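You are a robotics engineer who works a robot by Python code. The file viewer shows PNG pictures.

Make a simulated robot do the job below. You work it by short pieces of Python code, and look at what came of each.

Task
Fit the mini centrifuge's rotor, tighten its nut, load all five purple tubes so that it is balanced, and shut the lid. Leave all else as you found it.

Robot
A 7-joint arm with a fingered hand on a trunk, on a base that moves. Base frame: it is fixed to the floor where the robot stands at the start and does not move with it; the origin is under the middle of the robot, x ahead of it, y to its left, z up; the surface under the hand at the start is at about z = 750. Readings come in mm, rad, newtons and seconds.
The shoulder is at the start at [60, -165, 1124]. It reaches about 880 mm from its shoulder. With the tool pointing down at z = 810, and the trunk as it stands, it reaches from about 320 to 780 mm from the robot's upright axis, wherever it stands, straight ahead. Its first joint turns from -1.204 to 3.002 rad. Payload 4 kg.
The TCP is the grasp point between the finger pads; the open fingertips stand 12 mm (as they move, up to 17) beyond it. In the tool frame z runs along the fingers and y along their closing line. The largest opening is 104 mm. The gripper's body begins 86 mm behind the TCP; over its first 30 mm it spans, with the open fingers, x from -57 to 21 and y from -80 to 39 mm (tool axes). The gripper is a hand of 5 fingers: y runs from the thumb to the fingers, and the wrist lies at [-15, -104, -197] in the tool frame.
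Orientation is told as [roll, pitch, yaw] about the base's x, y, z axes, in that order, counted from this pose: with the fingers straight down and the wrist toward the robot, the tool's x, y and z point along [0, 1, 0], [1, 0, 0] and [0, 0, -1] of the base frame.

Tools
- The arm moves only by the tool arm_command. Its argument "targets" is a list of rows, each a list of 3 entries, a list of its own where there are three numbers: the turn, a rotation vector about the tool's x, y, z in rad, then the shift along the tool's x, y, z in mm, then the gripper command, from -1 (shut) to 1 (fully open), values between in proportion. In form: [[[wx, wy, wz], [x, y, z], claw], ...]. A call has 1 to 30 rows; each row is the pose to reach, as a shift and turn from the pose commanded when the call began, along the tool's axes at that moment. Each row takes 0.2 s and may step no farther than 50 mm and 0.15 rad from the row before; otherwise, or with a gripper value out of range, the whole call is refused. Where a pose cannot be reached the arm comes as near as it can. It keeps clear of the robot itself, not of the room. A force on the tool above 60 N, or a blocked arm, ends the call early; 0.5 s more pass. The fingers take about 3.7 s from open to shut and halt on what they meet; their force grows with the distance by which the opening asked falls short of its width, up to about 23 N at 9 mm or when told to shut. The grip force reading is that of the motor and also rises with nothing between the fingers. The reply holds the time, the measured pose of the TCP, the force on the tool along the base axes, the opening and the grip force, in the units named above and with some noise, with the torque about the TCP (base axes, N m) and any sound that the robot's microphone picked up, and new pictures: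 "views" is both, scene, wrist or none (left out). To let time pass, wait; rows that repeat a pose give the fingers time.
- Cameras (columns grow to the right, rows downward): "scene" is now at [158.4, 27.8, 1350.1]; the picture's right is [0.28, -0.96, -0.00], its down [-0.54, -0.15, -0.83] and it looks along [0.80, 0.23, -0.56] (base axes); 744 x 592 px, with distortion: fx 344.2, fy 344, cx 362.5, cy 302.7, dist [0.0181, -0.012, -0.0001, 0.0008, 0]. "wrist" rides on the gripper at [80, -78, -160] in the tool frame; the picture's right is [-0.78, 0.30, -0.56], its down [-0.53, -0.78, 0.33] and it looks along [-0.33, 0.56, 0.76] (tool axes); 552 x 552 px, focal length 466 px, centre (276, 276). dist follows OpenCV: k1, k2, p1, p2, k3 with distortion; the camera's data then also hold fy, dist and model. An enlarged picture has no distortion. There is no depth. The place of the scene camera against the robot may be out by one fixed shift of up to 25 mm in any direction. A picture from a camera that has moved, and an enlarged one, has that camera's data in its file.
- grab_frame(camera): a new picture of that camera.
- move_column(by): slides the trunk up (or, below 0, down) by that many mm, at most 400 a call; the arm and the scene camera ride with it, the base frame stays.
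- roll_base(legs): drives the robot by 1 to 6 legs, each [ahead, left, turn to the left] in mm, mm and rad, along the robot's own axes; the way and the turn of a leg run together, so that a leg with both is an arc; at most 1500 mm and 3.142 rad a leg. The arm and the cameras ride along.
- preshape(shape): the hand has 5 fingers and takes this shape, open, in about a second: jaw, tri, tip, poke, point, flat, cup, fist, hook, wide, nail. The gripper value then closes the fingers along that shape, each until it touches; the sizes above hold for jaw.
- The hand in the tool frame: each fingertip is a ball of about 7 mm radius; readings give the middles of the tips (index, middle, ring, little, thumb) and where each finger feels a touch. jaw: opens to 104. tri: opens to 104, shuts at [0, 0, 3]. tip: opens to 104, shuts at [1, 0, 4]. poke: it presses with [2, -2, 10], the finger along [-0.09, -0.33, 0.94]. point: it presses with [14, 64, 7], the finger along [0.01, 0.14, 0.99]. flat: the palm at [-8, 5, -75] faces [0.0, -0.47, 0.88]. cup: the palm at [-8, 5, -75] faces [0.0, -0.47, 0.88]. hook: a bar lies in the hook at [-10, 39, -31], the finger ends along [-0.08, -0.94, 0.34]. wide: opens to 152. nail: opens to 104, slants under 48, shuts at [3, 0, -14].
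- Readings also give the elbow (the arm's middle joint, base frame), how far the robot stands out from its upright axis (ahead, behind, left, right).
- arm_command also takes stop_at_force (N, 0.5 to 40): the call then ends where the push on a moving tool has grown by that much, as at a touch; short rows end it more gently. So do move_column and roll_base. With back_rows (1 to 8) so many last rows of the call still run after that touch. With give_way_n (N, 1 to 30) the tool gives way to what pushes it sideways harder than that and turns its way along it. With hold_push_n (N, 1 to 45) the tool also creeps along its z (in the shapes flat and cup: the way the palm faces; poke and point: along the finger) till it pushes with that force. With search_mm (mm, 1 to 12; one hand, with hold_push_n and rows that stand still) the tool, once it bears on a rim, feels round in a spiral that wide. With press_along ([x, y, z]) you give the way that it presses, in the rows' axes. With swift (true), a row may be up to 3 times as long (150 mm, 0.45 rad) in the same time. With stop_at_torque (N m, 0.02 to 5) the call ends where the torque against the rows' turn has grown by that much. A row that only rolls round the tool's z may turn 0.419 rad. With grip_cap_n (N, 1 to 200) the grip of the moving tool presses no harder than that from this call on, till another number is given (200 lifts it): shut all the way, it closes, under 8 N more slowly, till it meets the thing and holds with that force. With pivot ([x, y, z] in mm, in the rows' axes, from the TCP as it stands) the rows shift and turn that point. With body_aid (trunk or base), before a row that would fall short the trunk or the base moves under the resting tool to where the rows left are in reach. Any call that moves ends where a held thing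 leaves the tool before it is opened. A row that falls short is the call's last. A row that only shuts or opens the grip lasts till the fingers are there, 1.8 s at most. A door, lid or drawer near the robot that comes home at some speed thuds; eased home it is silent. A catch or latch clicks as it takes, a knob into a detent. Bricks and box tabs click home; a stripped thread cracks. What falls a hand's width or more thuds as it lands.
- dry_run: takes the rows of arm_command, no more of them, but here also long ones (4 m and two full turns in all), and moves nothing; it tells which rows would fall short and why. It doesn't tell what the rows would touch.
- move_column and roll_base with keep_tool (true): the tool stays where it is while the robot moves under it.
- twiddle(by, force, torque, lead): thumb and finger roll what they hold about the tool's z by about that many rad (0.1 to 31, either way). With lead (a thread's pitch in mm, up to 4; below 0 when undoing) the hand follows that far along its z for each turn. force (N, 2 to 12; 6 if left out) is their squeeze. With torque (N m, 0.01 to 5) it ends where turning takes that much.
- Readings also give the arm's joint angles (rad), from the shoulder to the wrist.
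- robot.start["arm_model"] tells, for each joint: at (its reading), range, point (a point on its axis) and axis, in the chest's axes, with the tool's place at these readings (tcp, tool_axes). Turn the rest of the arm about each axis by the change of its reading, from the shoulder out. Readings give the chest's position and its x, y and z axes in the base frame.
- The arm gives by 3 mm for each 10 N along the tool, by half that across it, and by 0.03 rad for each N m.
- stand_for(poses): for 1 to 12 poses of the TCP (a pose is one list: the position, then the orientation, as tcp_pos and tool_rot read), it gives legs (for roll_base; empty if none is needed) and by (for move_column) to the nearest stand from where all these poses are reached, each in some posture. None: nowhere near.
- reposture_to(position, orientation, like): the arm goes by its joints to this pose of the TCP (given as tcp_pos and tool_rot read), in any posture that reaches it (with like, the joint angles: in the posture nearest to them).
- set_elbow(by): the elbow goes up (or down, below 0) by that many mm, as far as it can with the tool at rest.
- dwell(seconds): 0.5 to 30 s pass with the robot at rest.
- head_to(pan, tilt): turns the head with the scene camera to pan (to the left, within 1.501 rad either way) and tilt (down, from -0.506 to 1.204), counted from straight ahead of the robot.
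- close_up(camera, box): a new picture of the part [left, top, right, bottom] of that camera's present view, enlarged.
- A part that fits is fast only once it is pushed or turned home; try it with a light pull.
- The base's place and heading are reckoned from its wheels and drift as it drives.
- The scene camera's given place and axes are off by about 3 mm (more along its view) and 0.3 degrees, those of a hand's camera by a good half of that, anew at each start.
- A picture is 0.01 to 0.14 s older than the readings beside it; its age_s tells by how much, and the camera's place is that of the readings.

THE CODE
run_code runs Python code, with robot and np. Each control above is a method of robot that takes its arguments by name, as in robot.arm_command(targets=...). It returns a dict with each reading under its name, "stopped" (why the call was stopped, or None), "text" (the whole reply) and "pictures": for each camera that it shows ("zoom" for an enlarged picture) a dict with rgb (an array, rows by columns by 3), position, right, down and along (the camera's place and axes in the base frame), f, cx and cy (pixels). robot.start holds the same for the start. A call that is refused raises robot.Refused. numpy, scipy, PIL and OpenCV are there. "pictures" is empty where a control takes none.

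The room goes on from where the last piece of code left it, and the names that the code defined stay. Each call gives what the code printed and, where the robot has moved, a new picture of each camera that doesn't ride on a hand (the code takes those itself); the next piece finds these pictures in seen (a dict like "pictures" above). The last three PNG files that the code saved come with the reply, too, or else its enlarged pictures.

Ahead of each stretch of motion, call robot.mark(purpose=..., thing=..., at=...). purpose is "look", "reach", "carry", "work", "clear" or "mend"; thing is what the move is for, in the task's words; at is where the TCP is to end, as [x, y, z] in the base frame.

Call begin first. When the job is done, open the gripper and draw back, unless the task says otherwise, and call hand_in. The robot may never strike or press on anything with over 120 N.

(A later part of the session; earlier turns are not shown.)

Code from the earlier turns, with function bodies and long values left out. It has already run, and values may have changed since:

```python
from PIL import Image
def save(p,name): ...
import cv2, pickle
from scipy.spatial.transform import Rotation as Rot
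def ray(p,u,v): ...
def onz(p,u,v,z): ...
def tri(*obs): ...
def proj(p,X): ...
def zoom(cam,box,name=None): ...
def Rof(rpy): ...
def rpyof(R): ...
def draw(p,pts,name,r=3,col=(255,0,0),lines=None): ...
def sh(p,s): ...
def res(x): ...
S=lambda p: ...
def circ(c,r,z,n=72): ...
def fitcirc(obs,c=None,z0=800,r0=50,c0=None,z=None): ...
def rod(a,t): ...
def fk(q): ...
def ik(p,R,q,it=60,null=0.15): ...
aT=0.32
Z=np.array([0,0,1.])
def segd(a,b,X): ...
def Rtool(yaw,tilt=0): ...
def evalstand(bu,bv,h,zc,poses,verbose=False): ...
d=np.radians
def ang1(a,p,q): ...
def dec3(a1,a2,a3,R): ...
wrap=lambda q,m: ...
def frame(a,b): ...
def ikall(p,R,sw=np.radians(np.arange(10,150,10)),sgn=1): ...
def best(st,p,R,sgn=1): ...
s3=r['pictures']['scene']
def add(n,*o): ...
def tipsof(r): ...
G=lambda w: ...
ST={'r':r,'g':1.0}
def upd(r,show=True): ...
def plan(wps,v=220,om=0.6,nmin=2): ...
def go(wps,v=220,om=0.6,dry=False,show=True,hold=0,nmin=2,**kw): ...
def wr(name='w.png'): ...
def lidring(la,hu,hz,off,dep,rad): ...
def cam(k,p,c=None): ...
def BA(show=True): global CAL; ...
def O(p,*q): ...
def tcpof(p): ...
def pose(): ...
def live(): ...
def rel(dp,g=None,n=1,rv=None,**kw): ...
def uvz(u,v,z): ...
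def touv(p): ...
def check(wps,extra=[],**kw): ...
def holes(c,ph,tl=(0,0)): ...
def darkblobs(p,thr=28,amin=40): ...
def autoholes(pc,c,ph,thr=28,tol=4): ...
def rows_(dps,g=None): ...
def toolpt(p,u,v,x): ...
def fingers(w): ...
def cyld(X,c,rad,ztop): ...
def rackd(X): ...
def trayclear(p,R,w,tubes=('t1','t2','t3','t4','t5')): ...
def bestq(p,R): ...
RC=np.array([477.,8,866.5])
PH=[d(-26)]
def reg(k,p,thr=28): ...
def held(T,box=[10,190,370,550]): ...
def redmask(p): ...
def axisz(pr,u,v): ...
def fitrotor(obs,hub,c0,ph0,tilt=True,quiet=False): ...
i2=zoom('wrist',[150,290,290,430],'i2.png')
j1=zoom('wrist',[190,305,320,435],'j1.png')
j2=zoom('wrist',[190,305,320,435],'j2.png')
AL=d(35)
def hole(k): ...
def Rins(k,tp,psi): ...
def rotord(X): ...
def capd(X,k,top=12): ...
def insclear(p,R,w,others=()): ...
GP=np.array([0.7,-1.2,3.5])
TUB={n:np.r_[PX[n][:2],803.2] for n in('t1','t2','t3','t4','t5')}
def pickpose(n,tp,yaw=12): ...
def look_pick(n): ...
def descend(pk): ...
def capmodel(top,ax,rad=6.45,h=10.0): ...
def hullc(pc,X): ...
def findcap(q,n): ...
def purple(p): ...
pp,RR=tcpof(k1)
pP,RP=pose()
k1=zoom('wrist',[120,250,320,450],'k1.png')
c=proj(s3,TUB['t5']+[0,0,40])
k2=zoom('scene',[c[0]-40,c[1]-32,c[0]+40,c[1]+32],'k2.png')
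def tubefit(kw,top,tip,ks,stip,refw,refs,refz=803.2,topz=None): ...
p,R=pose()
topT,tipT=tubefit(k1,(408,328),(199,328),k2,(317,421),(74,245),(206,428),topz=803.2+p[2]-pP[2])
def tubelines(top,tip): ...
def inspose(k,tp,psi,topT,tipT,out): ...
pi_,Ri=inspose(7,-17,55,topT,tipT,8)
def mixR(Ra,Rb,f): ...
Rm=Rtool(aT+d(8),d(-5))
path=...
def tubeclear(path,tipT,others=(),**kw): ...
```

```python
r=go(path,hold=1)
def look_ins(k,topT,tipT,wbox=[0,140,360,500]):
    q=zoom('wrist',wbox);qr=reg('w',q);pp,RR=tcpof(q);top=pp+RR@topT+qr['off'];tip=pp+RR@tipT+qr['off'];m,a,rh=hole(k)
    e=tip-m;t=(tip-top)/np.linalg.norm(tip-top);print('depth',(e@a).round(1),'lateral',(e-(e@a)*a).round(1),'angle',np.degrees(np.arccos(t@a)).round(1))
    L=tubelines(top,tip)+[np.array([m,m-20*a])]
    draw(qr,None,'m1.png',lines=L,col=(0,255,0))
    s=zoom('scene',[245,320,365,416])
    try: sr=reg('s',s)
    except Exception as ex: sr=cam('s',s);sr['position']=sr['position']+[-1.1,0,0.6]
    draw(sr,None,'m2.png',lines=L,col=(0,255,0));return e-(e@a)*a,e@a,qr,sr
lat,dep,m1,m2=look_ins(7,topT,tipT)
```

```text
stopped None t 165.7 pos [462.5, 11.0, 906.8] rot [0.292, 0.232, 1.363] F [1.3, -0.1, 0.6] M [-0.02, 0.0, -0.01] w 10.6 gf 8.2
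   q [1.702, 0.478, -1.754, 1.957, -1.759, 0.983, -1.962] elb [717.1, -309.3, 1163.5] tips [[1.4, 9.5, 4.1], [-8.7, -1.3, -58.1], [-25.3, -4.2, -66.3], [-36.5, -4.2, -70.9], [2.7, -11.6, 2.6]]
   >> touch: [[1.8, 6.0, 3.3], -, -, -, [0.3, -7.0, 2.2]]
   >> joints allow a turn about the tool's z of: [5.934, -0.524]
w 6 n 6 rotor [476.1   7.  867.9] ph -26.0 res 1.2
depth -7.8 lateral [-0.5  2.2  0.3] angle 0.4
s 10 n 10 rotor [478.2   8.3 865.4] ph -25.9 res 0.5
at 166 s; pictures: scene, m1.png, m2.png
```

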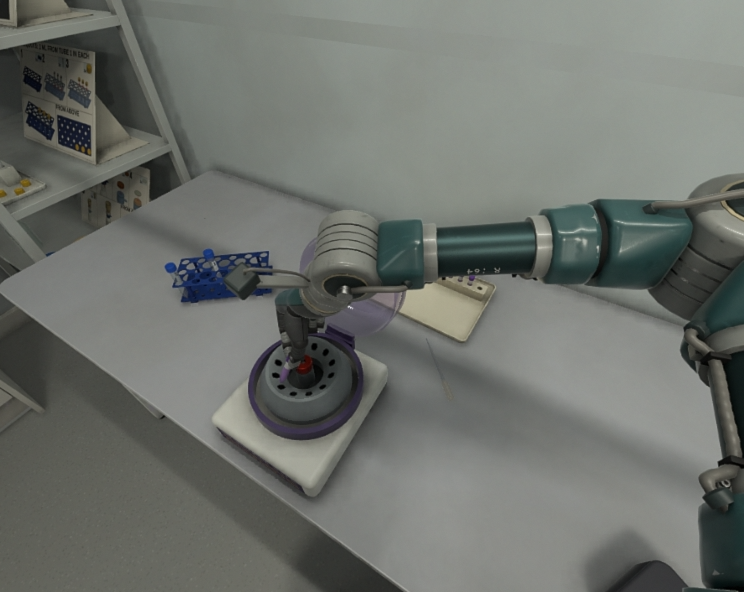

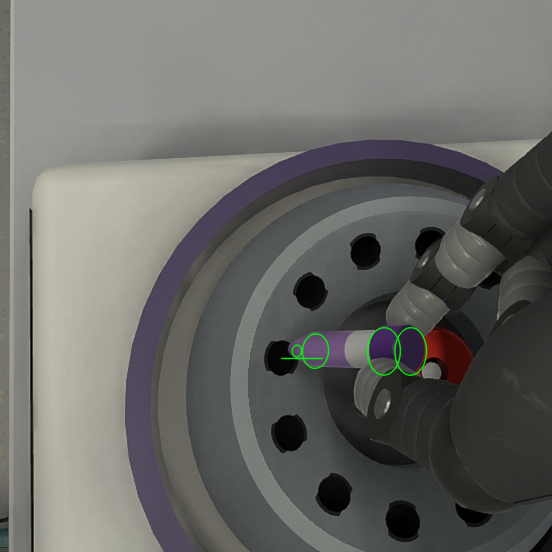

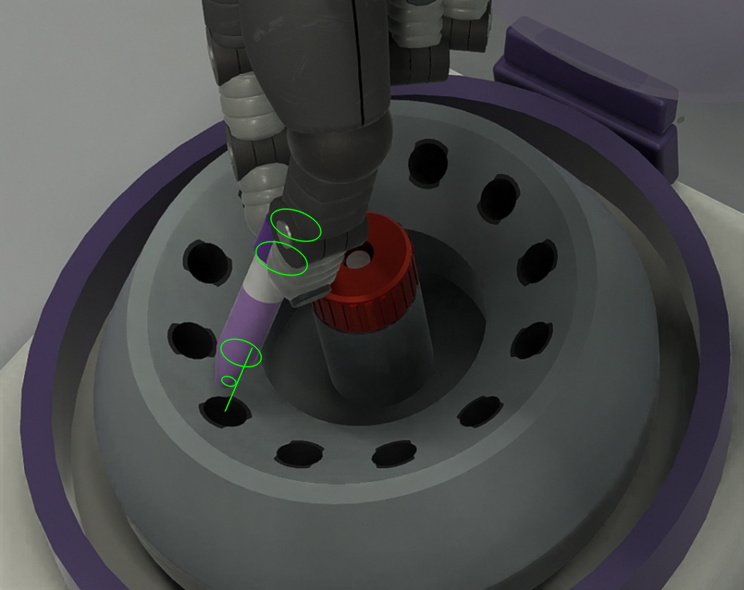

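```python
def zreg(k,base,X,half,name):
    full=s3 if k=='s' else None
    if k=='w':
        full=dict(base);full.update(f=465.5,cx=276,cy=276)
    else:
        full=dict(base);full.update(f=344.2,cx=362.5,cy=302.7)
    c=proj(full,X);hx=half*(1.26 if k=='s' else 1);c=np.maximum(c,[hx,half])
    q=zoom('scene' if k=='s' else 'wrist',[c[0]-hx,c[1]-half,c[0]+hx,c[1]+half]);qr=cam(k,q);qr['position']=base['position'];qr['off']=base.get('off');qr['raw']=q
    if name: save(q,name)
    return qr
m,a,rh=hole(7)
n1=zreg('w',m1,m-25*a,75,'n1.png');n2=zreg('s',m2,m-25*a,24,'n2.png')
```

```text
at 166 s; pictures: n1.png, n2.png
```

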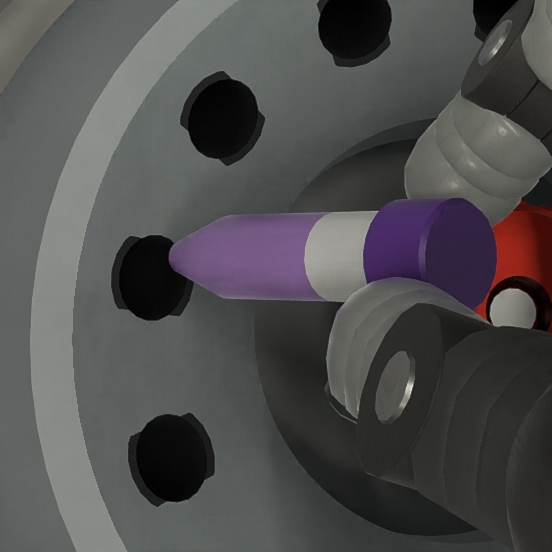

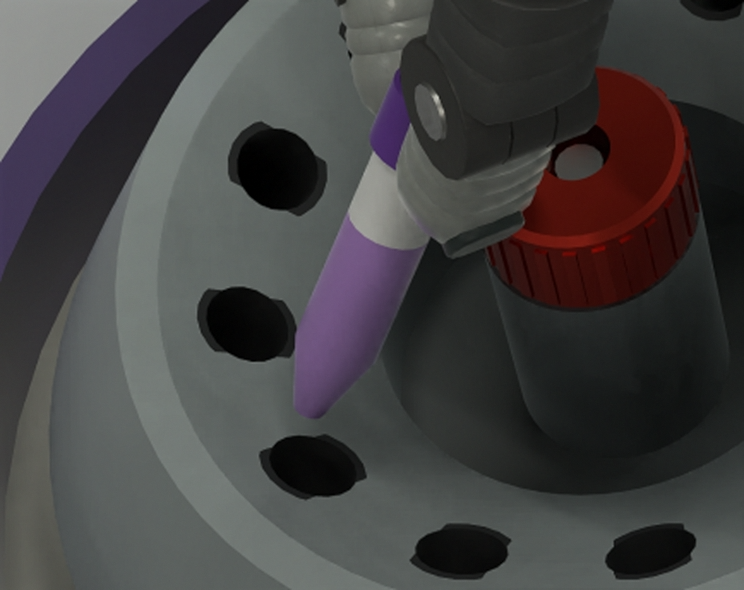

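```python
def retube(n1,n2,tw,ts,lw,ls,k):
    Xt,e1=tri((n1,*tw),(n2,*ts));Xl,e2=tri((n1,*lw),(n2,*ls));t=Xt-Xl;L=np.linalg.norm(t);t/=L;m,a,rh=hole(k);e=Xt-m
    print('res',e1,e2,'L',L.round(1),'depth',(e@a).round(1),'lat',(e-(e@a)*a).round(1),'axis err',(t-a).round(3))
    pp,RR=tcpof(n1['raw']);return RR.T@(Xt-47.5*t-n1['off']-pp),RR.T@(Xt-n1['off']-pp),Xt,t
tp_,ti_,Xt,t=retube(n1,n2,(180,258),(311,408),(338,256),(387,229),7);print(tp_,ti_,topT,tipT)
print(tri((n1,152,277),(n2,313,466))[0]-m)
def align(k,Xt,t,tipT,depth,n=3,rot=True,**kw):
    m,a,rh=hole(k);p,R=pose();e=Xt-m;lat=e-(e@a)*a;rv=R.T@np.cross(t,a)*(1 if rot else 0)
    rows=[[(rv*min(1,(i+1)/(n-1))).tolist(),(R.T@(-lat*min(1,(i+1)/(n-1))+a*(depth-e@a)*(i+1)/n)).tolist(),ST['g']] for i in range(n)]
    return upd(robot.arm_command(targets=rows,pivot=list(map(float,tipT)),**kw),False)
```

```text
res [0.0, 0.0] [0.5, 0.5] L 27.5 depth -7.5 lat [-1.5  2.1  0.9] axis err [-0.031 -0.022  0.024]
[-1.08950579  0.82300005  0.82511323] [14.11050236  0.96692486 45.82721361] [-1.04521166 -0.63719768 -0.17794167] [12.98371452  1.36961408 45.83877214]
[ 0.14147844  0.10765091 -0.8       ]
at 166 s; pictures: none, as the robot has not moved
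```

```python
tipT=ti_;topT=(tp_+topT)/2
pp,RR=tcpof(n1['raw']);t=RR@(tipT-topT);t/=np.linalg.norm(t)
r=align(7,Xt,t,tipT,1.0);print(r['wrist_force'])
lat,dep,m1,m2=look_ins(7,topT,tipT)
def push(k,lat,dep,to,F=3.0):
    m,a,rh=hole(k);n=int(np.ceil((to-dep)/3.5))
    return upd(robot.arm_command(targets=rows_([-lat*0.8+a*(to-dep)*(i+1)/n for i in range(n)]),stop_at_force=F))
if np.linalg.norm(lat)<2.2:
    r=push(7,lat,dep,28)
    lat,dep,m1,m2=look_ins(7,topT,tipT,[60,140,420,500])
```

```text
[-0.1, 0.0, -0.4]
w 5 n 5 rotor [474.6   8.3 866.8] ph -26.0 res 0.2
depth 0.6 lateral [ 0.2 -1.7 -0.1] angle 0.4
s 10 n 9 rotor [478.2   8.3 865.4] ph -25.9 res 0.3
stopped None t 168.6 pos [442.4, 5.4, 878.6] rot [0.259, 0.223, 1.357] F [-0.3, 0.2, -0.2] M [0.01, -0.01, -0.01] w 9.6 gf 7.7
   q [1.672, 0.421, -1.808, 1.99, -1.894, 0.977, -1.836] elb [710.0, -288.2, 1152.7] tips [[1.0, 11.1, 4.2], [-8.7, -1.3, -58.1], [-25.3, -4.2, -66.3], [-36.5, -4.2, -70.9], [1.5, -11.8, 1.9]]
   >> touch: [[1.2, 6.4, 3.6], -, -, -, [1.1, -5.8, 1.6]]
   >> joints allow a turn about the tool's z of: [5.934, -0.698]
w 5 n 4 rotor [474.7   7.6 868.3] ph -25.5 res 0.8
depth 28.8 lateral [ 0.5 -0.  -0.4] angle 0.5
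s 6 n 6 rotor [477.9   8.3 865.5] ph -25.3 res 0.2
at 169 s; pictures: scene, m1.png, m2.png
```

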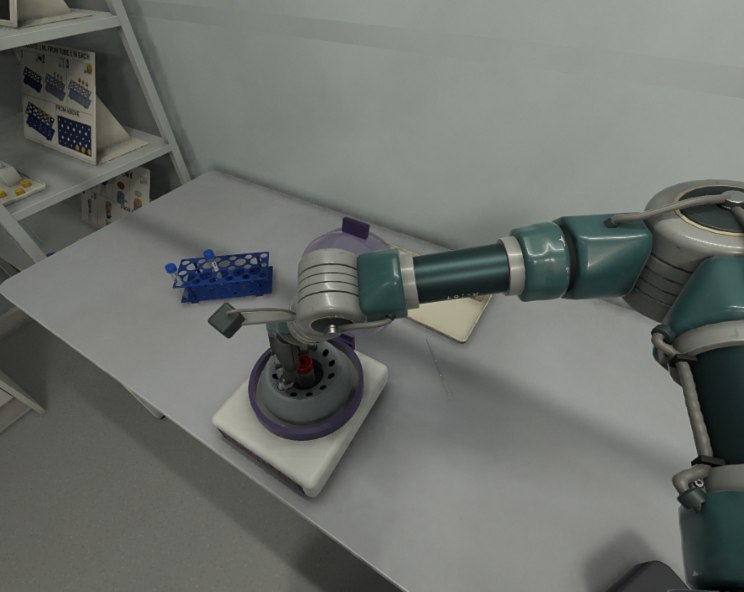

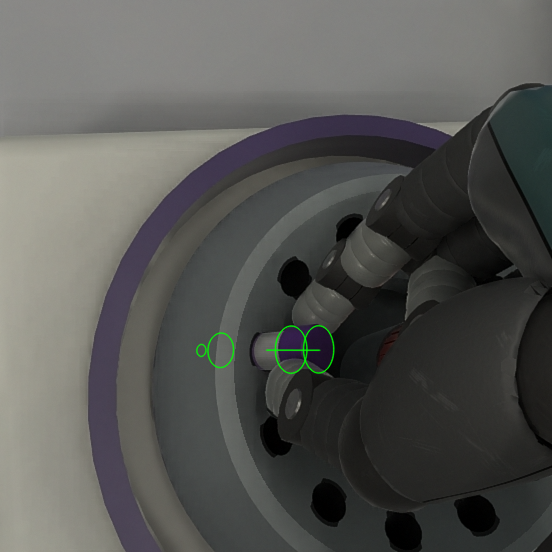

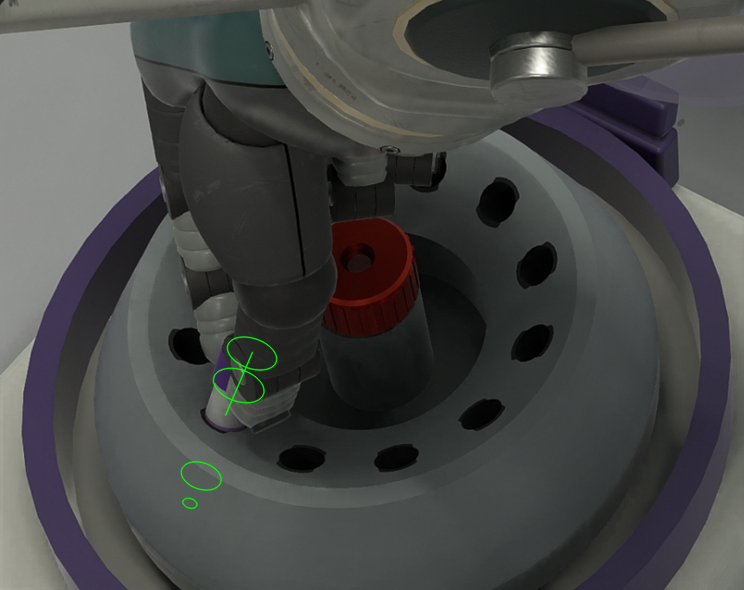

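```python
def rect(k,p,uv,N=500,half=14.5):
    pc=cam(k,p);c=onz(pc,*uv,882.5);g=np.linspace(-half,half,N);Xg,Yg=np.meshgrid(g,-g)
    P=np.stack([c[0]+Xg,c[1]+Yg,np.full_like(Xg,c[2])],-1);q=proj(pc,P).astype(np.float32)
    return cv2.remap(p['rgb'][...,0].astype(np.float32),q[...,0],q[...,1],cv2.INTER_CUBIC)
def enh(a,s1=2,s2=18,g=14):
    l=np.log(np.maximum(a,3));return np.clip(128+(cv2.GaussianBlur(l,(0,0),s1)-cv2.medianBlur((l*45).astype(np.uint8),61)/45.-0.011)*128*g,0,255).astype(np.uint8)
A=[rect('w',i2,(365,251)),rect('w',j1,(315,251)),rect('w',j2,(290,244))]
Image.fromarray(np.vstack([np.hstack([np.clip(a*2,0,255).astype(np.uint8) for a in A]),np.hstack([enh(a) for a in A])])).save('rect.png')
```

```text
at 169 s; pictures: rect.png
```

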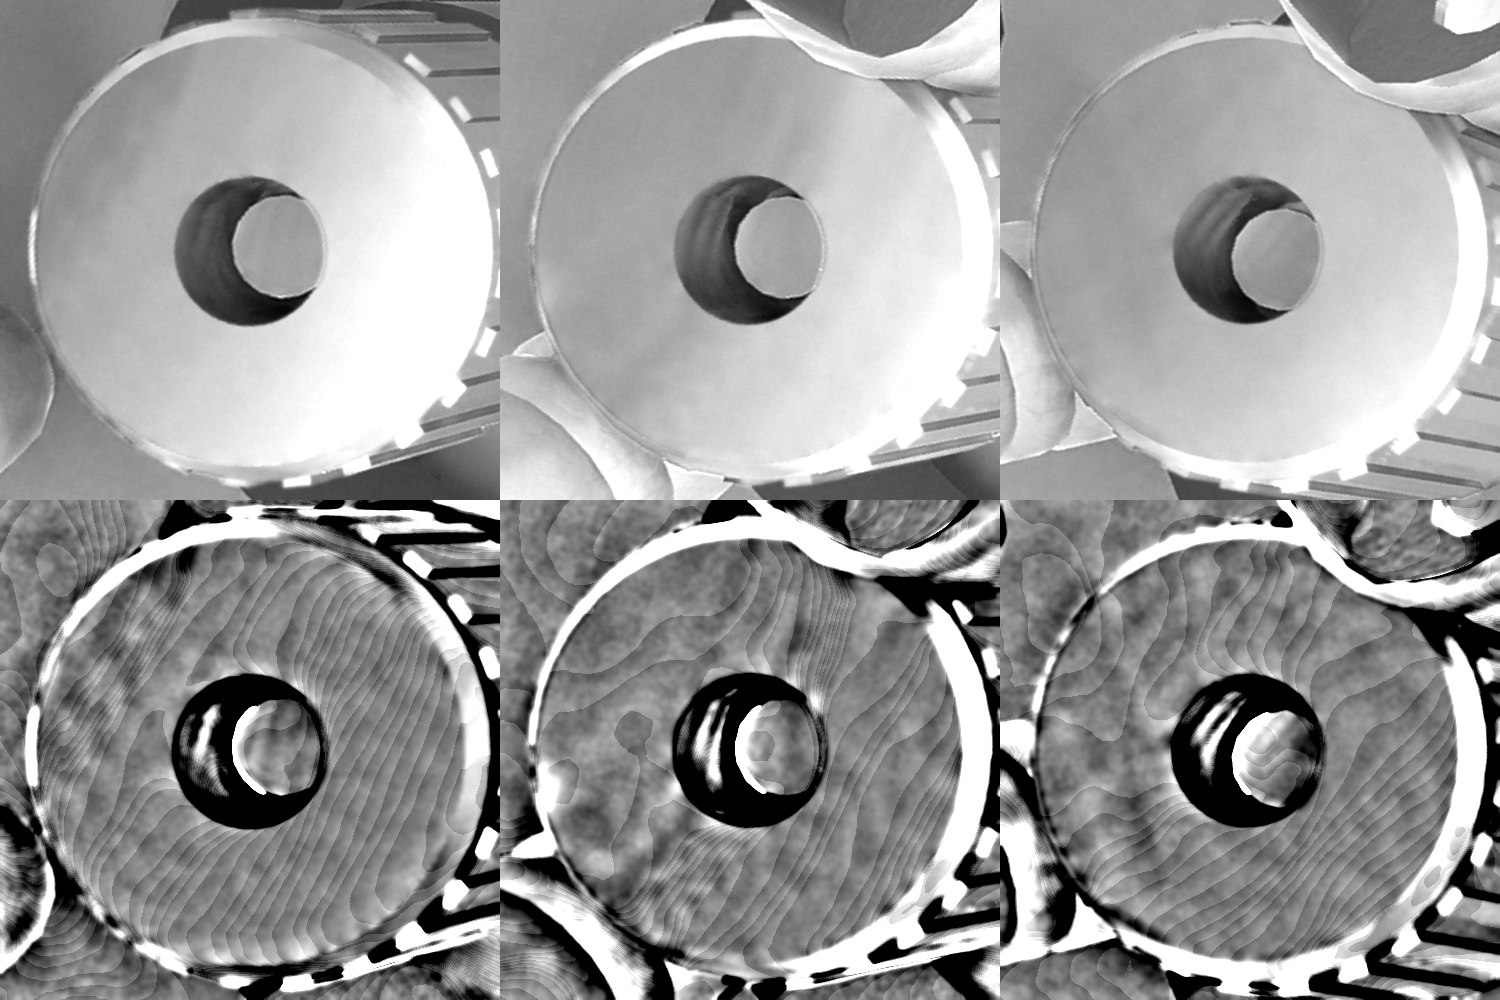

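```python
from scipy.ndimage import map_coordinates, gaussian_filter1d
def edge(k,p,uv,r0,r1,a0,a1,sign):
    pc=cam(k,p);c=onz(pc,*uv,882.5);an=np.radians(np.arange(a0,a1,0.25));rr=np.arange(r0,r1,0.01)
    P=np.stack([c[0]+rr[None]*np.cos(an)[:,None],c[1]+rr[None]*np.sin(an)[:,None],np.full((len(an),len(rr)),c[2])],-1);q=proj(pc,P)
    im=map_coordinates(p['rgb'].astype(float)@[0.3,0.59,0.11],[q[...,1],q[...,0]],order=3);g=sign*gaussian_filter1d(im,7,axis=1,order=1)
    e=rr[g.argmax(1)];e=e-gaussian_filter1d(e,30,mode='nearest');return an,np.clip(e,-0.08,0.08)
for nm,args in [('bore',(3.7,4.9,70,280,1)),('chamfer',(11.5,12.55,-65,15,1)),('chamf2',(11.8,12.8,90,135,1))]:
    print(nm)
    for p,uv in[(i2,(365,251)),(j1,(315,251)),(j2,(290,244))]:
        an,e=edge('w',p,uv,*args);Ns=np.arange(16,80);F=np.array([(e*np.exp(-1j*N*an)).mean() for N in Ns]);i=np.argsort(-np.abs(F))[:3]
        print('  top',[(int(Ns[j]),round(2*abs(F[j]),3)) for j in i],{N:(round(2*abs(F[N-16]),3),round(np.degrees(np.angle(F[N-16])))) for N in(24,28,32,36,40,48)})
```

```text
bore
  top [(20, np.float64(0.006)), (19, np.float64(0.006)), (39, np.float64(0.005))] {24: (np.float64(0.004), 30), 28: (np.float64(0.003), 67), 32: (np.float64(0.004), 144), 36: (np.float64(0.002), -76), 40: (np.float64(0.003), -45), 48: (np.float64(0.003), 29)}
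  top [(37, np.float64(0.014)), (40, np.float64(0.012)), (38, np.float64(0.012))] {24: (np.float64(0.002), 92), 28: (np.float64(0.002), 68), 32: (np.float64(0.009), 25), 36: (np.float64(0.01), -82), 40: (np.float64(0.012), 147), 48: (np.float64(0.004), 25)}
  top [(41, np.float64(0.012)), (23, np.float64(0.012)), (16, np.float64(0.011))] {24: (np.float64(0.009), 139), 28: (np.float64(0.007), 28), 32: (np.float64(0.004), -71), 36: (np.float64(0.005), -173), 40: (np.float64(0.009), 124), 48: (np.float64(0.004), 138)}
chamfer
  top [(36, np.float64(0.023)), (37, np.float64(0.022)), (35, np.float64(0.021))] {24: (np.float64(0.01), -51), 28: (np.float64(0.012), 44), 32: (np.float64(0.008), 119), 36: (np.float64(0.023), 172), 40: (np.float64(0.007), -68), 48: (np.float64(0.008), 118)}
  top [(48, np.float64(0.011)), (47, np.float64(0.011)), (46, np.float64(0.01))] {24: (np.float64(0.006), -16), 28: (np.float64(0.003), 137), 32: (np.float64(0.003), -132), 36: (np.float64(0.001), 168), 40: (np.float64(0.002), -82), 48: (np.float64(0.011), 69)}
  top [(46, np.float64(0.013)), (45, np.float64(0.012)), (47, np.float64(0.012))] {24: (np.float64(0.0), -88), 28: (np.float64(0.004), 161), 32: (np.float64(0.003), -47), 36: (np.float64(0.005), -162), 40: (np.float64(0.006), 93), 48: (np.float64(0.009), 95)}
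chamf2
  top [(48, np.float64(0.011)), (47, np.float64(0.01)), (49, np.float64(0.01))] {24: (np.float64(0.001), 172), 28: (np.float64(0.003), 160), 32: (np.float64(0.002), 146), 36: (np.float64(0.004), 125), 40: (np.float64(0.002), 92), 48: (np.float64(0.011), 30)}
  top [(49, np.float64(0.012)), (48, np.float64(0.012)), (50, np.float64(0.011))] {24: (np.float64(0.001), -78), 28: (np.float64(0.003), 146), 32: (np.float64(0.002), 16), 36: (np.float64(0.003), -177), 40: (np.float64(0.002), 117), 48: (np.float64(0.012), 43)}
  top [(48, np.float64(0.012)), (47, np.float64(0.012)), (49, np.float64(0.011))] {24: (np.float64(0.002), 87), 28: (np.float64(0.003), 93), 32: (np.float64(0.0), -20), 36: (np.float64(0.004), 119), 40: (np.float64(0.001), -1), 48: (np.float64(0.012), 34)}
at 169 s; pictures: none, as the robot has not moved
```

```python
robot.mark(purpose='clear',thing='purple tube',at=[455,5,915])
r=upd(robot.arm_command(targets=[[[0,0,0],[0,0,0],G(20)]]*2));ST['g']=G(20)
lat,dep,m1,m2=look_ins(7,topT,tipT,[60,140,420,500])
n1=zreg('w',m1,m-10*a,60,'n1.png');n2=zreg('s',m2,m-10*a,24,'n2.png')
```

```text
stopped None t 170.3 pos [442.4, 5.4, 878.9] rot [0.259, 0.222, 1.356] F [0.1, 0.1, -0.3] M [-0.01, 0.0, -0.03] w 18.8 gf 0.0
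   q [1.672, 0.421, -1.806, 1.99, -1.894, 0.977, -1.838] elb [710.1, -290.6, 1151.8] tips [[-0.2, 16.9, 4.7], [-8.9, -4.6, -48.5], [-25.0, -6.0, -57.5], [-36.0, -8.9, -64.3], [0.7, -18.1, 3.2]]
   >> mean force: [0.0, 0.01, 0.02]
   >> joints allow a turn about the tool's z of: [5.934, -0.698]
w 3 n 3 rotor [474.    6.8 871.5] ph -25.6 res 3.0
depth 30.8 lateral [ 2.4  0.9 -1.7] angle 0.5
s 7 n 7 rotor [477.6   7.8 866.3] ph -25.2 res 0.7
at 170 s; pictures: scene, m2.png, n1.png, n2.png
```

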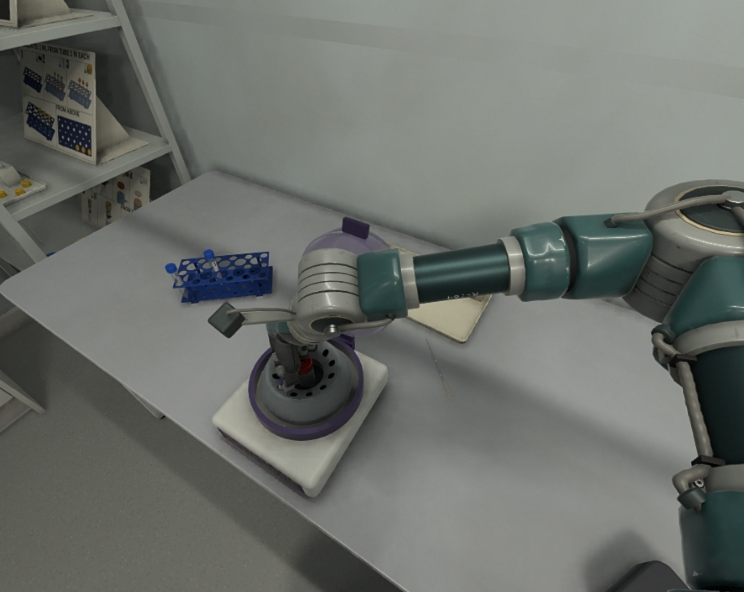

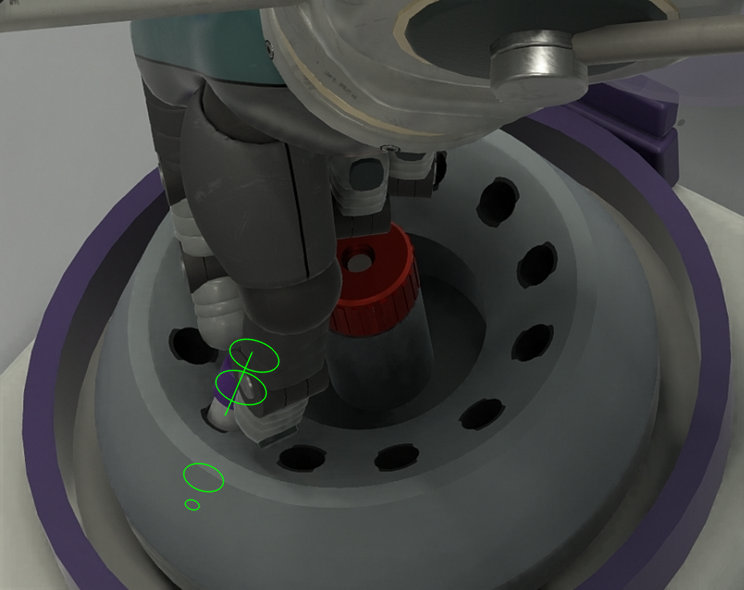

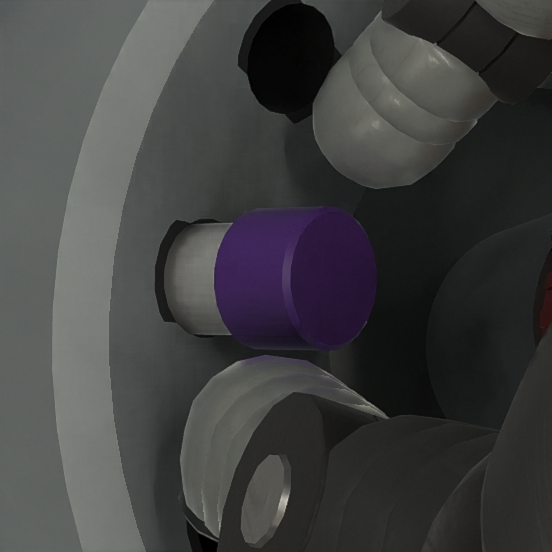

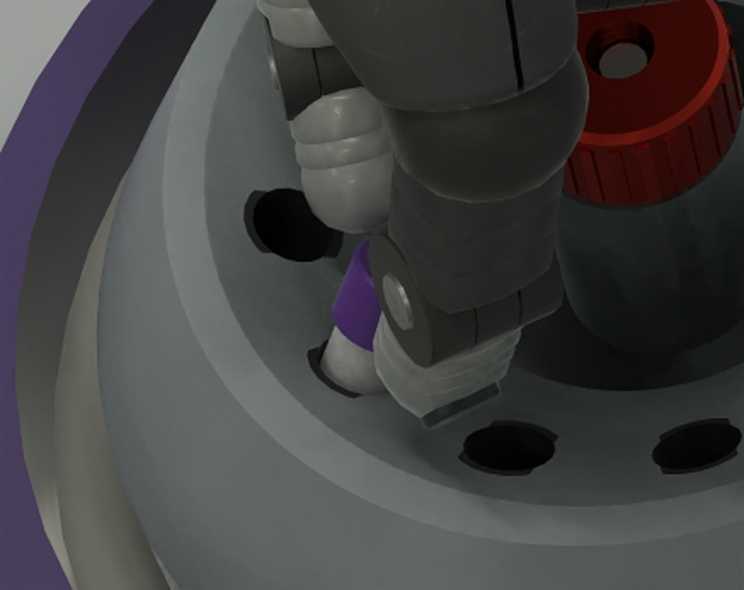

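```python
PH[0]=d(-25.3)
p,R=pose();Rv=Rtool(aT+d(52));pv=RC+[-1.3,-0.6,0.6]+[0,0,15.8]-Rv@np.array([0.7,-1.5,-4.0])
robot.mark(purpose='work',thing='rotor nut',at=pv.round().tolist())
path=[(p+[5,0,18],R,G(24)),((p+pv)/2+[4,0,24],mixR(R,Rv,0.6),G(38)),(pv+[0,0,19],Rv,G(38))]
r=go(path,v=70,show=False)
q=zoom('wrist',[30,160,390,520],'h5.png');qr=reg('w',q);pp,RR=tcpof(q);e=RR.T@(RC+[0,0,15.8]-qr['off']-pp);print(e,r['gripper_width'])
s=e-np.array([0.7,-1.5,-4.0])
if np.abs(s[:2]).max()<5:
    r=upd(robot.arm_command(targets=[[[0,0,0],[s[0]*0.7,s[1]*0.7,s[2]*f],G(38)] for f in(0.25,0.6,0.9,1)]))
    q=zoom('wrist',[60,160,420,520],'h5.png');qr=reg('w',q);pp,RR=tcpof(q);e=RR.T@(RC+[0,0,15.8]-qr['off']-pp);print(e)
```

```text
w 9 n 9 rotor [475.5   8.7 866.3] ph -25.5 res 0.8
[ 0.60240495 -0.44290523 15.58537655] 35.9
stopped None t 173.3 pos [477.3, 7.4, 877.1] rot [0.003, 0.004, 1.222] F [-0.3, -0.8, 0.0] M [0.0, -0.02, -0.01] w 35.9 gf 0.0
   q [1.73, 0.37, -1.89, 2.107, -2.255, 1.199, -1.559] elb [700.6, -275.9, 1169.7] tips [[-0.7, 26.0, 4.8], [-8.6, -3.2, -46.9], [-24.6, -7.1, -55.2], [-35.3, -8.7, -61.7], [0.3, -26.5, 3.1]]
   >> joints allow a turn about the tool's z of: [5.236, -0.873]
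w 7 n 6 rotor [475.3   7.3 866. ] ph -25.5 res 0.3
[ 0.57585996 -0.82171446 -5.77303495]
at 173 s; pictures: scene, h5.png
```

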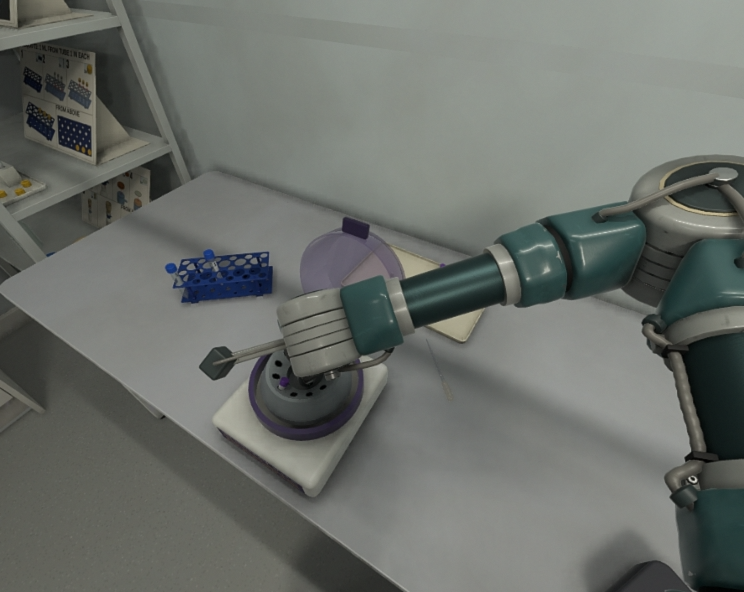

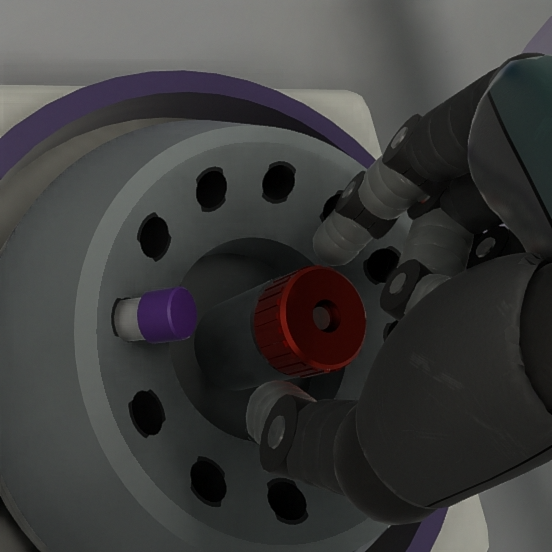

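```python
r=upd(robot.arm_command(targets=[[[0,0,0],[0,0,-3],G(32)],[[0,0,0],[0,0,-3],-1],[[0,0,0],[0,0,-3],-1],[[0,0,0],[0,0,-3],-1]],grip_cap_n=200));ST['g']=-1
j3=zoom('wrist',[190,305,320,435],'j1.png')
r=upd(robot.arm_command(targets=[[[0,0,0.04*(i+1)],[0,0,0],-1] for i in range(5)],pivot=[0.6,-1.3,0],stop_at_torque=0.42))
j4=zoom('wrist',[190,305,320,435],'j2.png')
```

```text
stopped None t 175.4 pos [478.8, 9.3, 880.8] rot [0.003, 0.004, 1.223] F [-0.3, 0.1, 0.2] M [-0.04, 0.02, 0.0] w 17.6 gf 22.7
   q [1.737, 0.372, -1.885, 2.105, -2.243, 1.199, -1.566] elb [701.7, -276.8, 1174.5] tips [[0.3, 13.6, 4.2], [-8.7, -3.0, -55.1], [-24.4, -6.6, -62.9], [-36.2, -7.3, -68.1], [0.6, -18.9, 2.6]]
   >> mean force: [0.73, 0.4, -0.22]
   >> touch: [[-0.2, 10.0, 3.5], -, -, -, [0.5, -15.5, 3.7]]
   >> joints allow a turn about the tool's z of: [5.236, -0.873]
stopped None t 176.7 pos [475.9, 10.0, 881.1] rot [0.005, 0.005, 1.034] F [-2.6, -0.4, 0.1] M [0.01, 0.02, 0.14] w 16.2 gf 22.8
   q [1.738, 0.314, -1.876, 2.091, -2.222, 1.335, -1.379] elb [689.2, -260.3, 1171.3] tips [[1.3, 14.6, 4.0], [-7.7, -2.0, -58.7], [-24.9, -5.0, -65.1], [-37.3, -5.0, -70.1], [-3.8, -19.2, 1.8]]
   >> touch: [[0.3, 10.9, 3.8], -, -, -, [-1.9, -15.5, 2.6]]
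   >> joints allow a turn about the tool's z of: [5.236, -1.047]
at 177 s; pictures: scene, j1.png, j2.png
```

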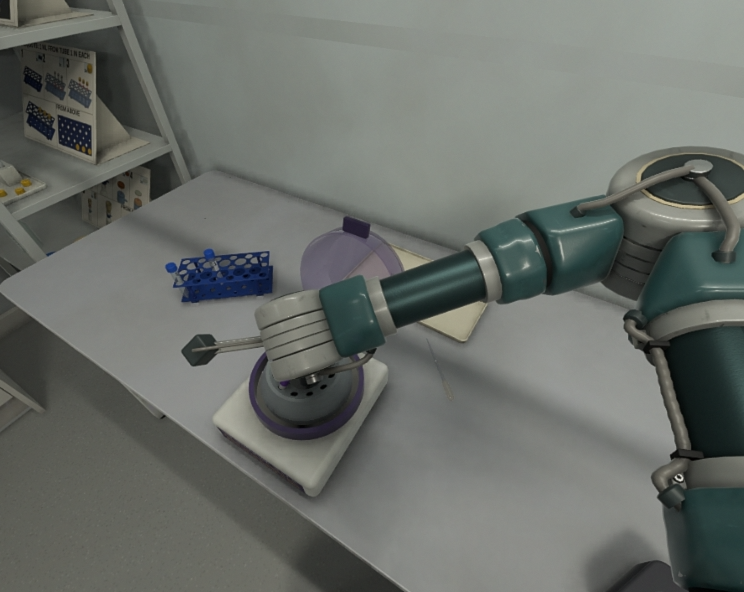

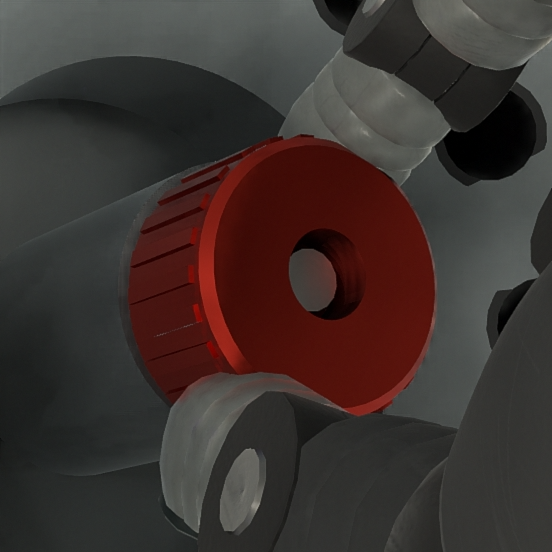

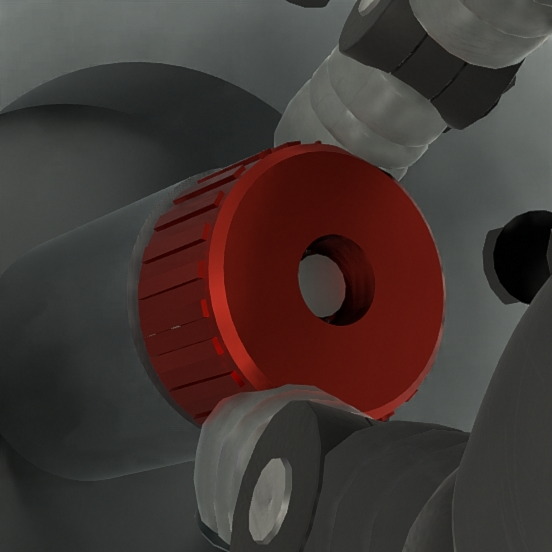

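```python
def ribs(p,uv,L):
    pc=cam('w',p);c=onz(pc,*uv,882.5);o=[]
    for q in L:
        X=onz(pc,*q,881.0)-c;o.append((round(np.degrees(np.arctan2(X[1],X[0]))%15,1),round(np.hypot(X[0],X[1]),1)))
    return o
print(ribs(j1,(315,251),[(180,225),(179,263),(187,301)]))
print(ribs(j2,(290,244),[(152,228),(155,268),(166,306)]))
print(ribs(j3,(327,274),[(193,237),(191,273),(197,313)]))
print(ribs(j4,(337,280),[(206,231),(201,268),(205,308)]))
```

```text
[(np.float64(7.2), np.float64(13.7)), (np.float64(6.7), np.float64(13.9)), (np.float64(6.0), np.float64(14.0))]
[(np.float64(6.4), np.float64(13.7)), (np.float64(6.4), np.float64(13.7)), (np.float64(5.9), np.float64(13.7))]
[(np.float64(7.3), np.float64(13.9)), (np.float64(6.1), np.float64(13.9)), (np.float64(6.2), np.float64(14.0))]
[(np.float64(6.7), np.float64(13.9)), (np.float64(6.2), np.float64(14.0)), (np.float64(6.2), np.float64(13.9))]
at 177 s; pictures: none, as the robot has not moved
```

```python
def fingers2(t_i,t_t,closed):
    u=9 if closed else 0
    return {'idx1':([0.5,t_i,3.8],[1,t_i+8,-10],7.6),'idx2':([1,t_i+8,-10],[2,t_i*0.7+22,-31],8.5),'th':([0,-t_t,2.8],[0,-t_t-10,-20],9.0),'nail':([-3,-t_t-4,8.5],[3,-t_t-4,8.5],3.5),
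     'mid':([-9,4,-31-u],[-9,31-u*0.7,-32-u*0.5],8.8),'ring':([-26,-2,-41-u*0.8],[-26,22-u*0.7,-38-u*0.4],8.8),'lit':([-38,-3,-50-u*0.8],[-40,14,-48-u*0.4],8.5)}
def clr2(p,R,ti,tt,closed,others):
    c=(99,'')
    for n,(a,b,rad) in fingers2(ti,tt,closed).items():
        X=np.linspace(a,b,8)@R.T+p;c=min(c,(rotord(X).min()-rad,n+'/rot'),*[(capd(X,k,17.5).min()-rad,n+'/cap') for k in others])
    return c
def Rpick(yaw,tp,px=0): return Rtool(aT+d(yaw),d(tp))@rod([1,0,0],d(px))
def Rins2(k,psi,tp,px=0):
    m,a,rh=hole(k);return rod(np.cross(-Z,a)/np.sin(AL),AL)@Rpick(psi,tp,px)
def score(k,psi,tp,px,others,depth):
    m,a,rh=hole(k);R=Rins2(k,psi,tp,px);P=lambda dd:m-(43.3-dd)*a-R@GP
    return min([clr2(P(dd),R,10.5,12.8,True,others) for dd in(0,8,16,depth)]+[clr2(P(depth),R,14.5,16,False,others)]),P(depth),R
for k,others,psis,tps in[(6,[7],range(-30,110,10),(-28,-17,-8)),(0,[11],range(-10,121,10),(-8,0,12,22)),(11,[0],range(-40,91,10),(-8,0,12,22)),(3,[],range(-50,11,10),(-25,-17))]:
    for depth in(27,22):
        o=[]
        for psi in psis:
            for tp in tps:
                for px in(-12,0,12):
                    c,p_,R_=score(k,psi,tp,px,others,depth);o.append((round(c[0],1),psi,tp,px,c[1],p_,R_))
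        o.sort(key=lambda x:-x[0]);print('hole',k,'depth',depth)
        for sel in(o[:5],[x for x in o if x[3]==0][:4]): print('   ',[(float(x[0]),*x[1:5],float(bestq(x[5],x[6])[0])) for x in sel])
```

```text
hole 6 depth 27
    [(-1.2, 0, -28, -12, 'idx1/rot', 0.42), (-1.3, 10, -28, 12, 'th/cap', 0.56), (-1.6, 0, -17, -12, 'idx1/rot', 0.5), (-1.9, 0, -8, -12, 'idx1/rot', 0.56), (-1.9, 10, -17, 12, 'th/cap', 0.68)]
    [(-2.0, 0, -28, 0, 'idx1/rot', 0.49), (-2.1, 0, -17, 0, 'idx1/rot', 0.61), (-2.3, 10, -28, 0, 'th/cap', 0.54), (-2.4, 0, -8, 0, 'idx2/rot', 0.68)]
hole 6 depth 22
    [(-0.2, 10, -17, 12, 'idx1/rot', 0.69), (-0.3, 10, -8, 12, 'idx1/rot', 0.73), (-0.4, 10, -28, 12, 'idx1/rot', 0.57), (-1.3, 20, -28, 12, 'nail/cap', 0.6), (-1.4, 0, -28, -12, 'th/cap', 0.43)]
    [(-1.6, 10, -28, 0, 'th/cap', 0.55), (-1.7, 10, -17, 0, 'th/cap', 0.65), (-1.9, 10, -8, 0, 'th/cap', 0.62), (-2.0, 0, -28, 0, 'idx1/rot', 0.49)]
hole 0 depth 27
    [(-0.5, 90, 22, -12, 'idx1/rot', 0.43), (-0.9, 80, 22, 12, 'th/cap', 0.43), (-0.9, 90, 12, -12, 'idx1/rot', 0.47), (-1.2, 90, 22, 0, 'idx1/rot', 0.29), (-1.3, 80, 12, 12, 'th/cap', 0.49)]
    [(-1.2, 90, 22, 0, 'idx1/rot', 0.29), (-1.4, 90, 12, 0, 'idx1/rot', 0.38), (-1.5, 80, 22, 0, 'th/cap', 0.56), (-1.6, 80, 12, 0, 'th/cap', 0.61)]
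hole 0 depth 22
    [(0.4, 80, 12, 12, 'th/cap', 0.49), (0.4, 80, 22, 12, 'idx1/rot', 0.43), (0.0, 80, 0, 12, 'th/cap', 0.44), (-0.6, 80, -8, 12, 'idx2/rot', 0.39), (-0.7, 90, 22, -12, 'th/cap', 0.43)]
    [(-1.2, 80, 12, 0, 'th/cap', 0.6), (-1.2, 80, 22, 0, 'th/cap', 0.56), (-1.2, 90, 22, 0, 'idx1/rot', 0.29), (-1.3, 80, 0, 0, 'th/cap', 0.55)]
hole 11 depth 27
    [(-0.2, -20, 12, 12, 'idx1/cap', 0.18), (-0.5, -20, 22, 0, 'th/rot', 0.14), (-0.6, -20, 12, 0, 'th/rot', 0.09), (-0.6, -20, 22, 12, 'idx1/cap', 0.24), (-0.8, -20, 12, -12, 'th/rot', -0.04)]
    [(-0.5, -20, 22, 0, 'th/rot', 0.14), (-0.6, -20, 12, 0, 'th/rot', 0.09), (-1.3, -20, 0, 0, 'th/rot', -0.0), (-2.4, -30, 22, 0, 'th/rot', 0.08)]
hole 11 depth 22
    [(-0.2, -10, 22, -12, 'idx1/cap', 0.1), (-0.4, -10, 12, -12, 'idx1/cap', 0.06), (-0.5, -20, 22, 0, 'th/rot', 0.13), (-0.6, -20, 12, 0, 'th/rot', 0.09), (-0.7, -10, 0, -12, 'idx1/cap', -0.03)]
    [(-0.5, -20, 22, 0, 'th/rot', 0.13), (-0.6, -20, 12, 0, 'th/rot', 0.09), (-1.3, -20, 0, 0, 'th/rot', -0.01), (-2.4, -30, 22, 0, 'th/rot', 0.08)]
hole 3 depth 27
    [(5.5, -50, -17, 0, 'nail/rot', 0.27), (5.3, -50, -25, 0, 'nail/rot', 0.26), (4.8, -40, -25, 0, 'th/rot', 0.24), (4.6, -40, -17, 0, 'th/rot', 0.25), (4.2, -40, -25, 12, 'idx1/rot', 0.36)]
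    [(5.5, -50, -17, 0, 'nail/rot', 0.27), (5.3, -50, -25, 0, 'nail/rot', 0.26), (4.8, -40, -25, 0, 'th/rot', 0.24), (4.6, -40, -17, 0, 'th/rot', 0.25)]
hole 3 depth 22
    [(6.2, -50, -17, -12, 'th/rot', 0.14), (6.0, -50, -25, -12, 'th/rot', 0.12), (5.8, -50, -25, 0, 'idx1/rot', 0.27), (5.8, -50, -17, 0, 'idx1/rot', 0.27), (5.6, -40, -25, 12, 'th/rot', 0.37)]
    [(5.8, -50, -25, 0, 'idx1/rot', 0.27), (5.8, -50, -17, 0, 'idx1/rot', 0.27), (4.8, -40, -25, 0, 'th/rot', 0.24), (4.6, -40, -17, 0, 'th/rot', 0.25)]
at 177 s; pictures: none, as the robot has not moved
```

```python
for k,others,psis,tp in[(6,[7],range(0,91,10),-17),(0,[11],range(10,101,10),10)]:
    for depth in(15,17,19,21):
        print(k,depth,[(psi,round(float(score(k,psi,tp,0,others,depth)[0][0]),1)) for psi in psis])
robot.mark(purpose='clear',thing='rotor nut',at=[478,5,915])
r=upd(robot.arm_command(targets=[[[0,0,0],[0,0,0],G(36)]]),False);ST['g']=G(36)
def fetch(n,tp,yaw=12,first=None):
    p,R=pose();pk,Rk=pickpose(n,tp,yaw);Rm=Rtool(aT+d(8),d(-3))
    robot.mark(purpose='reach',thing='purple tube',at=pk.round().tolist())
    path=[first if first else (p+[0,0,28],R),(uvz(12,-55,945),mixR(R,Rm,0.6)),(uvz(80,-150,958),Rm,G(26)),(uvz(220,-190,930),mixR(Rm,Rk,0.4)),(uvz(365,0.7*touv(pk)[1]-0.3*190,868),Rk),(pk+[0,0,20],Rk,G(26))]
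    check(path);t=robot.dry_run(targets=plan(path))['text']
    if not t.startswith('every'): print(t);return None,None
    r=go(path,show=False);print(r['stopped'],r['wrist_force']);live();print('aim',pk.round(1));return pk,Rk
TUB['t4'][:2]+=[0.5,0]
pk,Rk=fetch('t4',-17)
k1,k2=look_pick('t4');X=findcap(k1,'t4');k3=zoom('scene',[250,320,370,420],'k3.png');k3r=reg('s',k3)
```

```text
6 15 [(0, -2.1), (10, -0.1), (20, 0.4), (30, -0.3), (40, -1.0), (50, -1.2), (60, -1.3), (70, -1.2), (80, -1.3), (90, -3.3)]
6 17 [(0, -2.1), (10, -0.1), (20, -0.8), (30, -1.9), (40, -2.8), (50, -3.1), (60, -3.2), (70, -3.1), (80, -2.9), (90, -3.3)]
6 19 [(0, -2.1), (10, -0.6), (20, -2.4), (30, -3.7), (40, -4.4), (50, -5.0), (60, -5.1), (70, -5.0), (80, -4.0), (90, -3.3)]
6 21 [(0, -2.1), (10, -1.2), (20, -3.6), (30, -5.3), (40, -6.0), (50, -6.7), (60, -7.0), (70, -6.9), (80, -4.9), (90, -3.9)]
0 15 [(10, -1.3), (20, -1.4), (30, -1.4), (40, -1.3), (50, -0.9), (60, -0.4), (70, -0.0), (80, 0.7), (90, -1.6), (100, -4.9)]
0 17 [(10, -3.1), (20, -3.3), (30, -3.3), (40, -3.2), (50, -2.7), (60, -2.2), (70, -1.0), (80, 0.7), (90, -1.7), (100, -5.1)]
0 19 [(10, -5.0), (20, -5.2), (30, -5.2), (40, -5.1), (50, -4.5), (60, -4.0), (70, -2.5), (80, 0.1), (90, -1.6), (100, -4.9)]
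0 21 [(10, -5.3), (20, -7.1), (30, -7.1), (40, -6.8), (50, -6.3), (60, -5.1), (70, -3.0), (80, -0.8), (90, -1.6), (100, -4.9)]
lid clearance [ 92. 103.  97.  87.  77.  57.  45.  41.  45.  56.  66.  47.  31.  17.
  34.  55.  70.  72.]
None [0.7, -0.5, 0.2]
live [914.9  -5.9 823.4] [-0.303   0.0092  0.5278]
aim [915.7  -4.5 802.2]
cap [916.1  -8.  803.2] area 0.9 in tool [ 5.1  0.2 24.4]
s 11 n 11 rotor [477.9   7.9 866. ] ph -25.3 res 0.3
at 182 s; pictures: scene, k1.png, k2.png, k3.png
```

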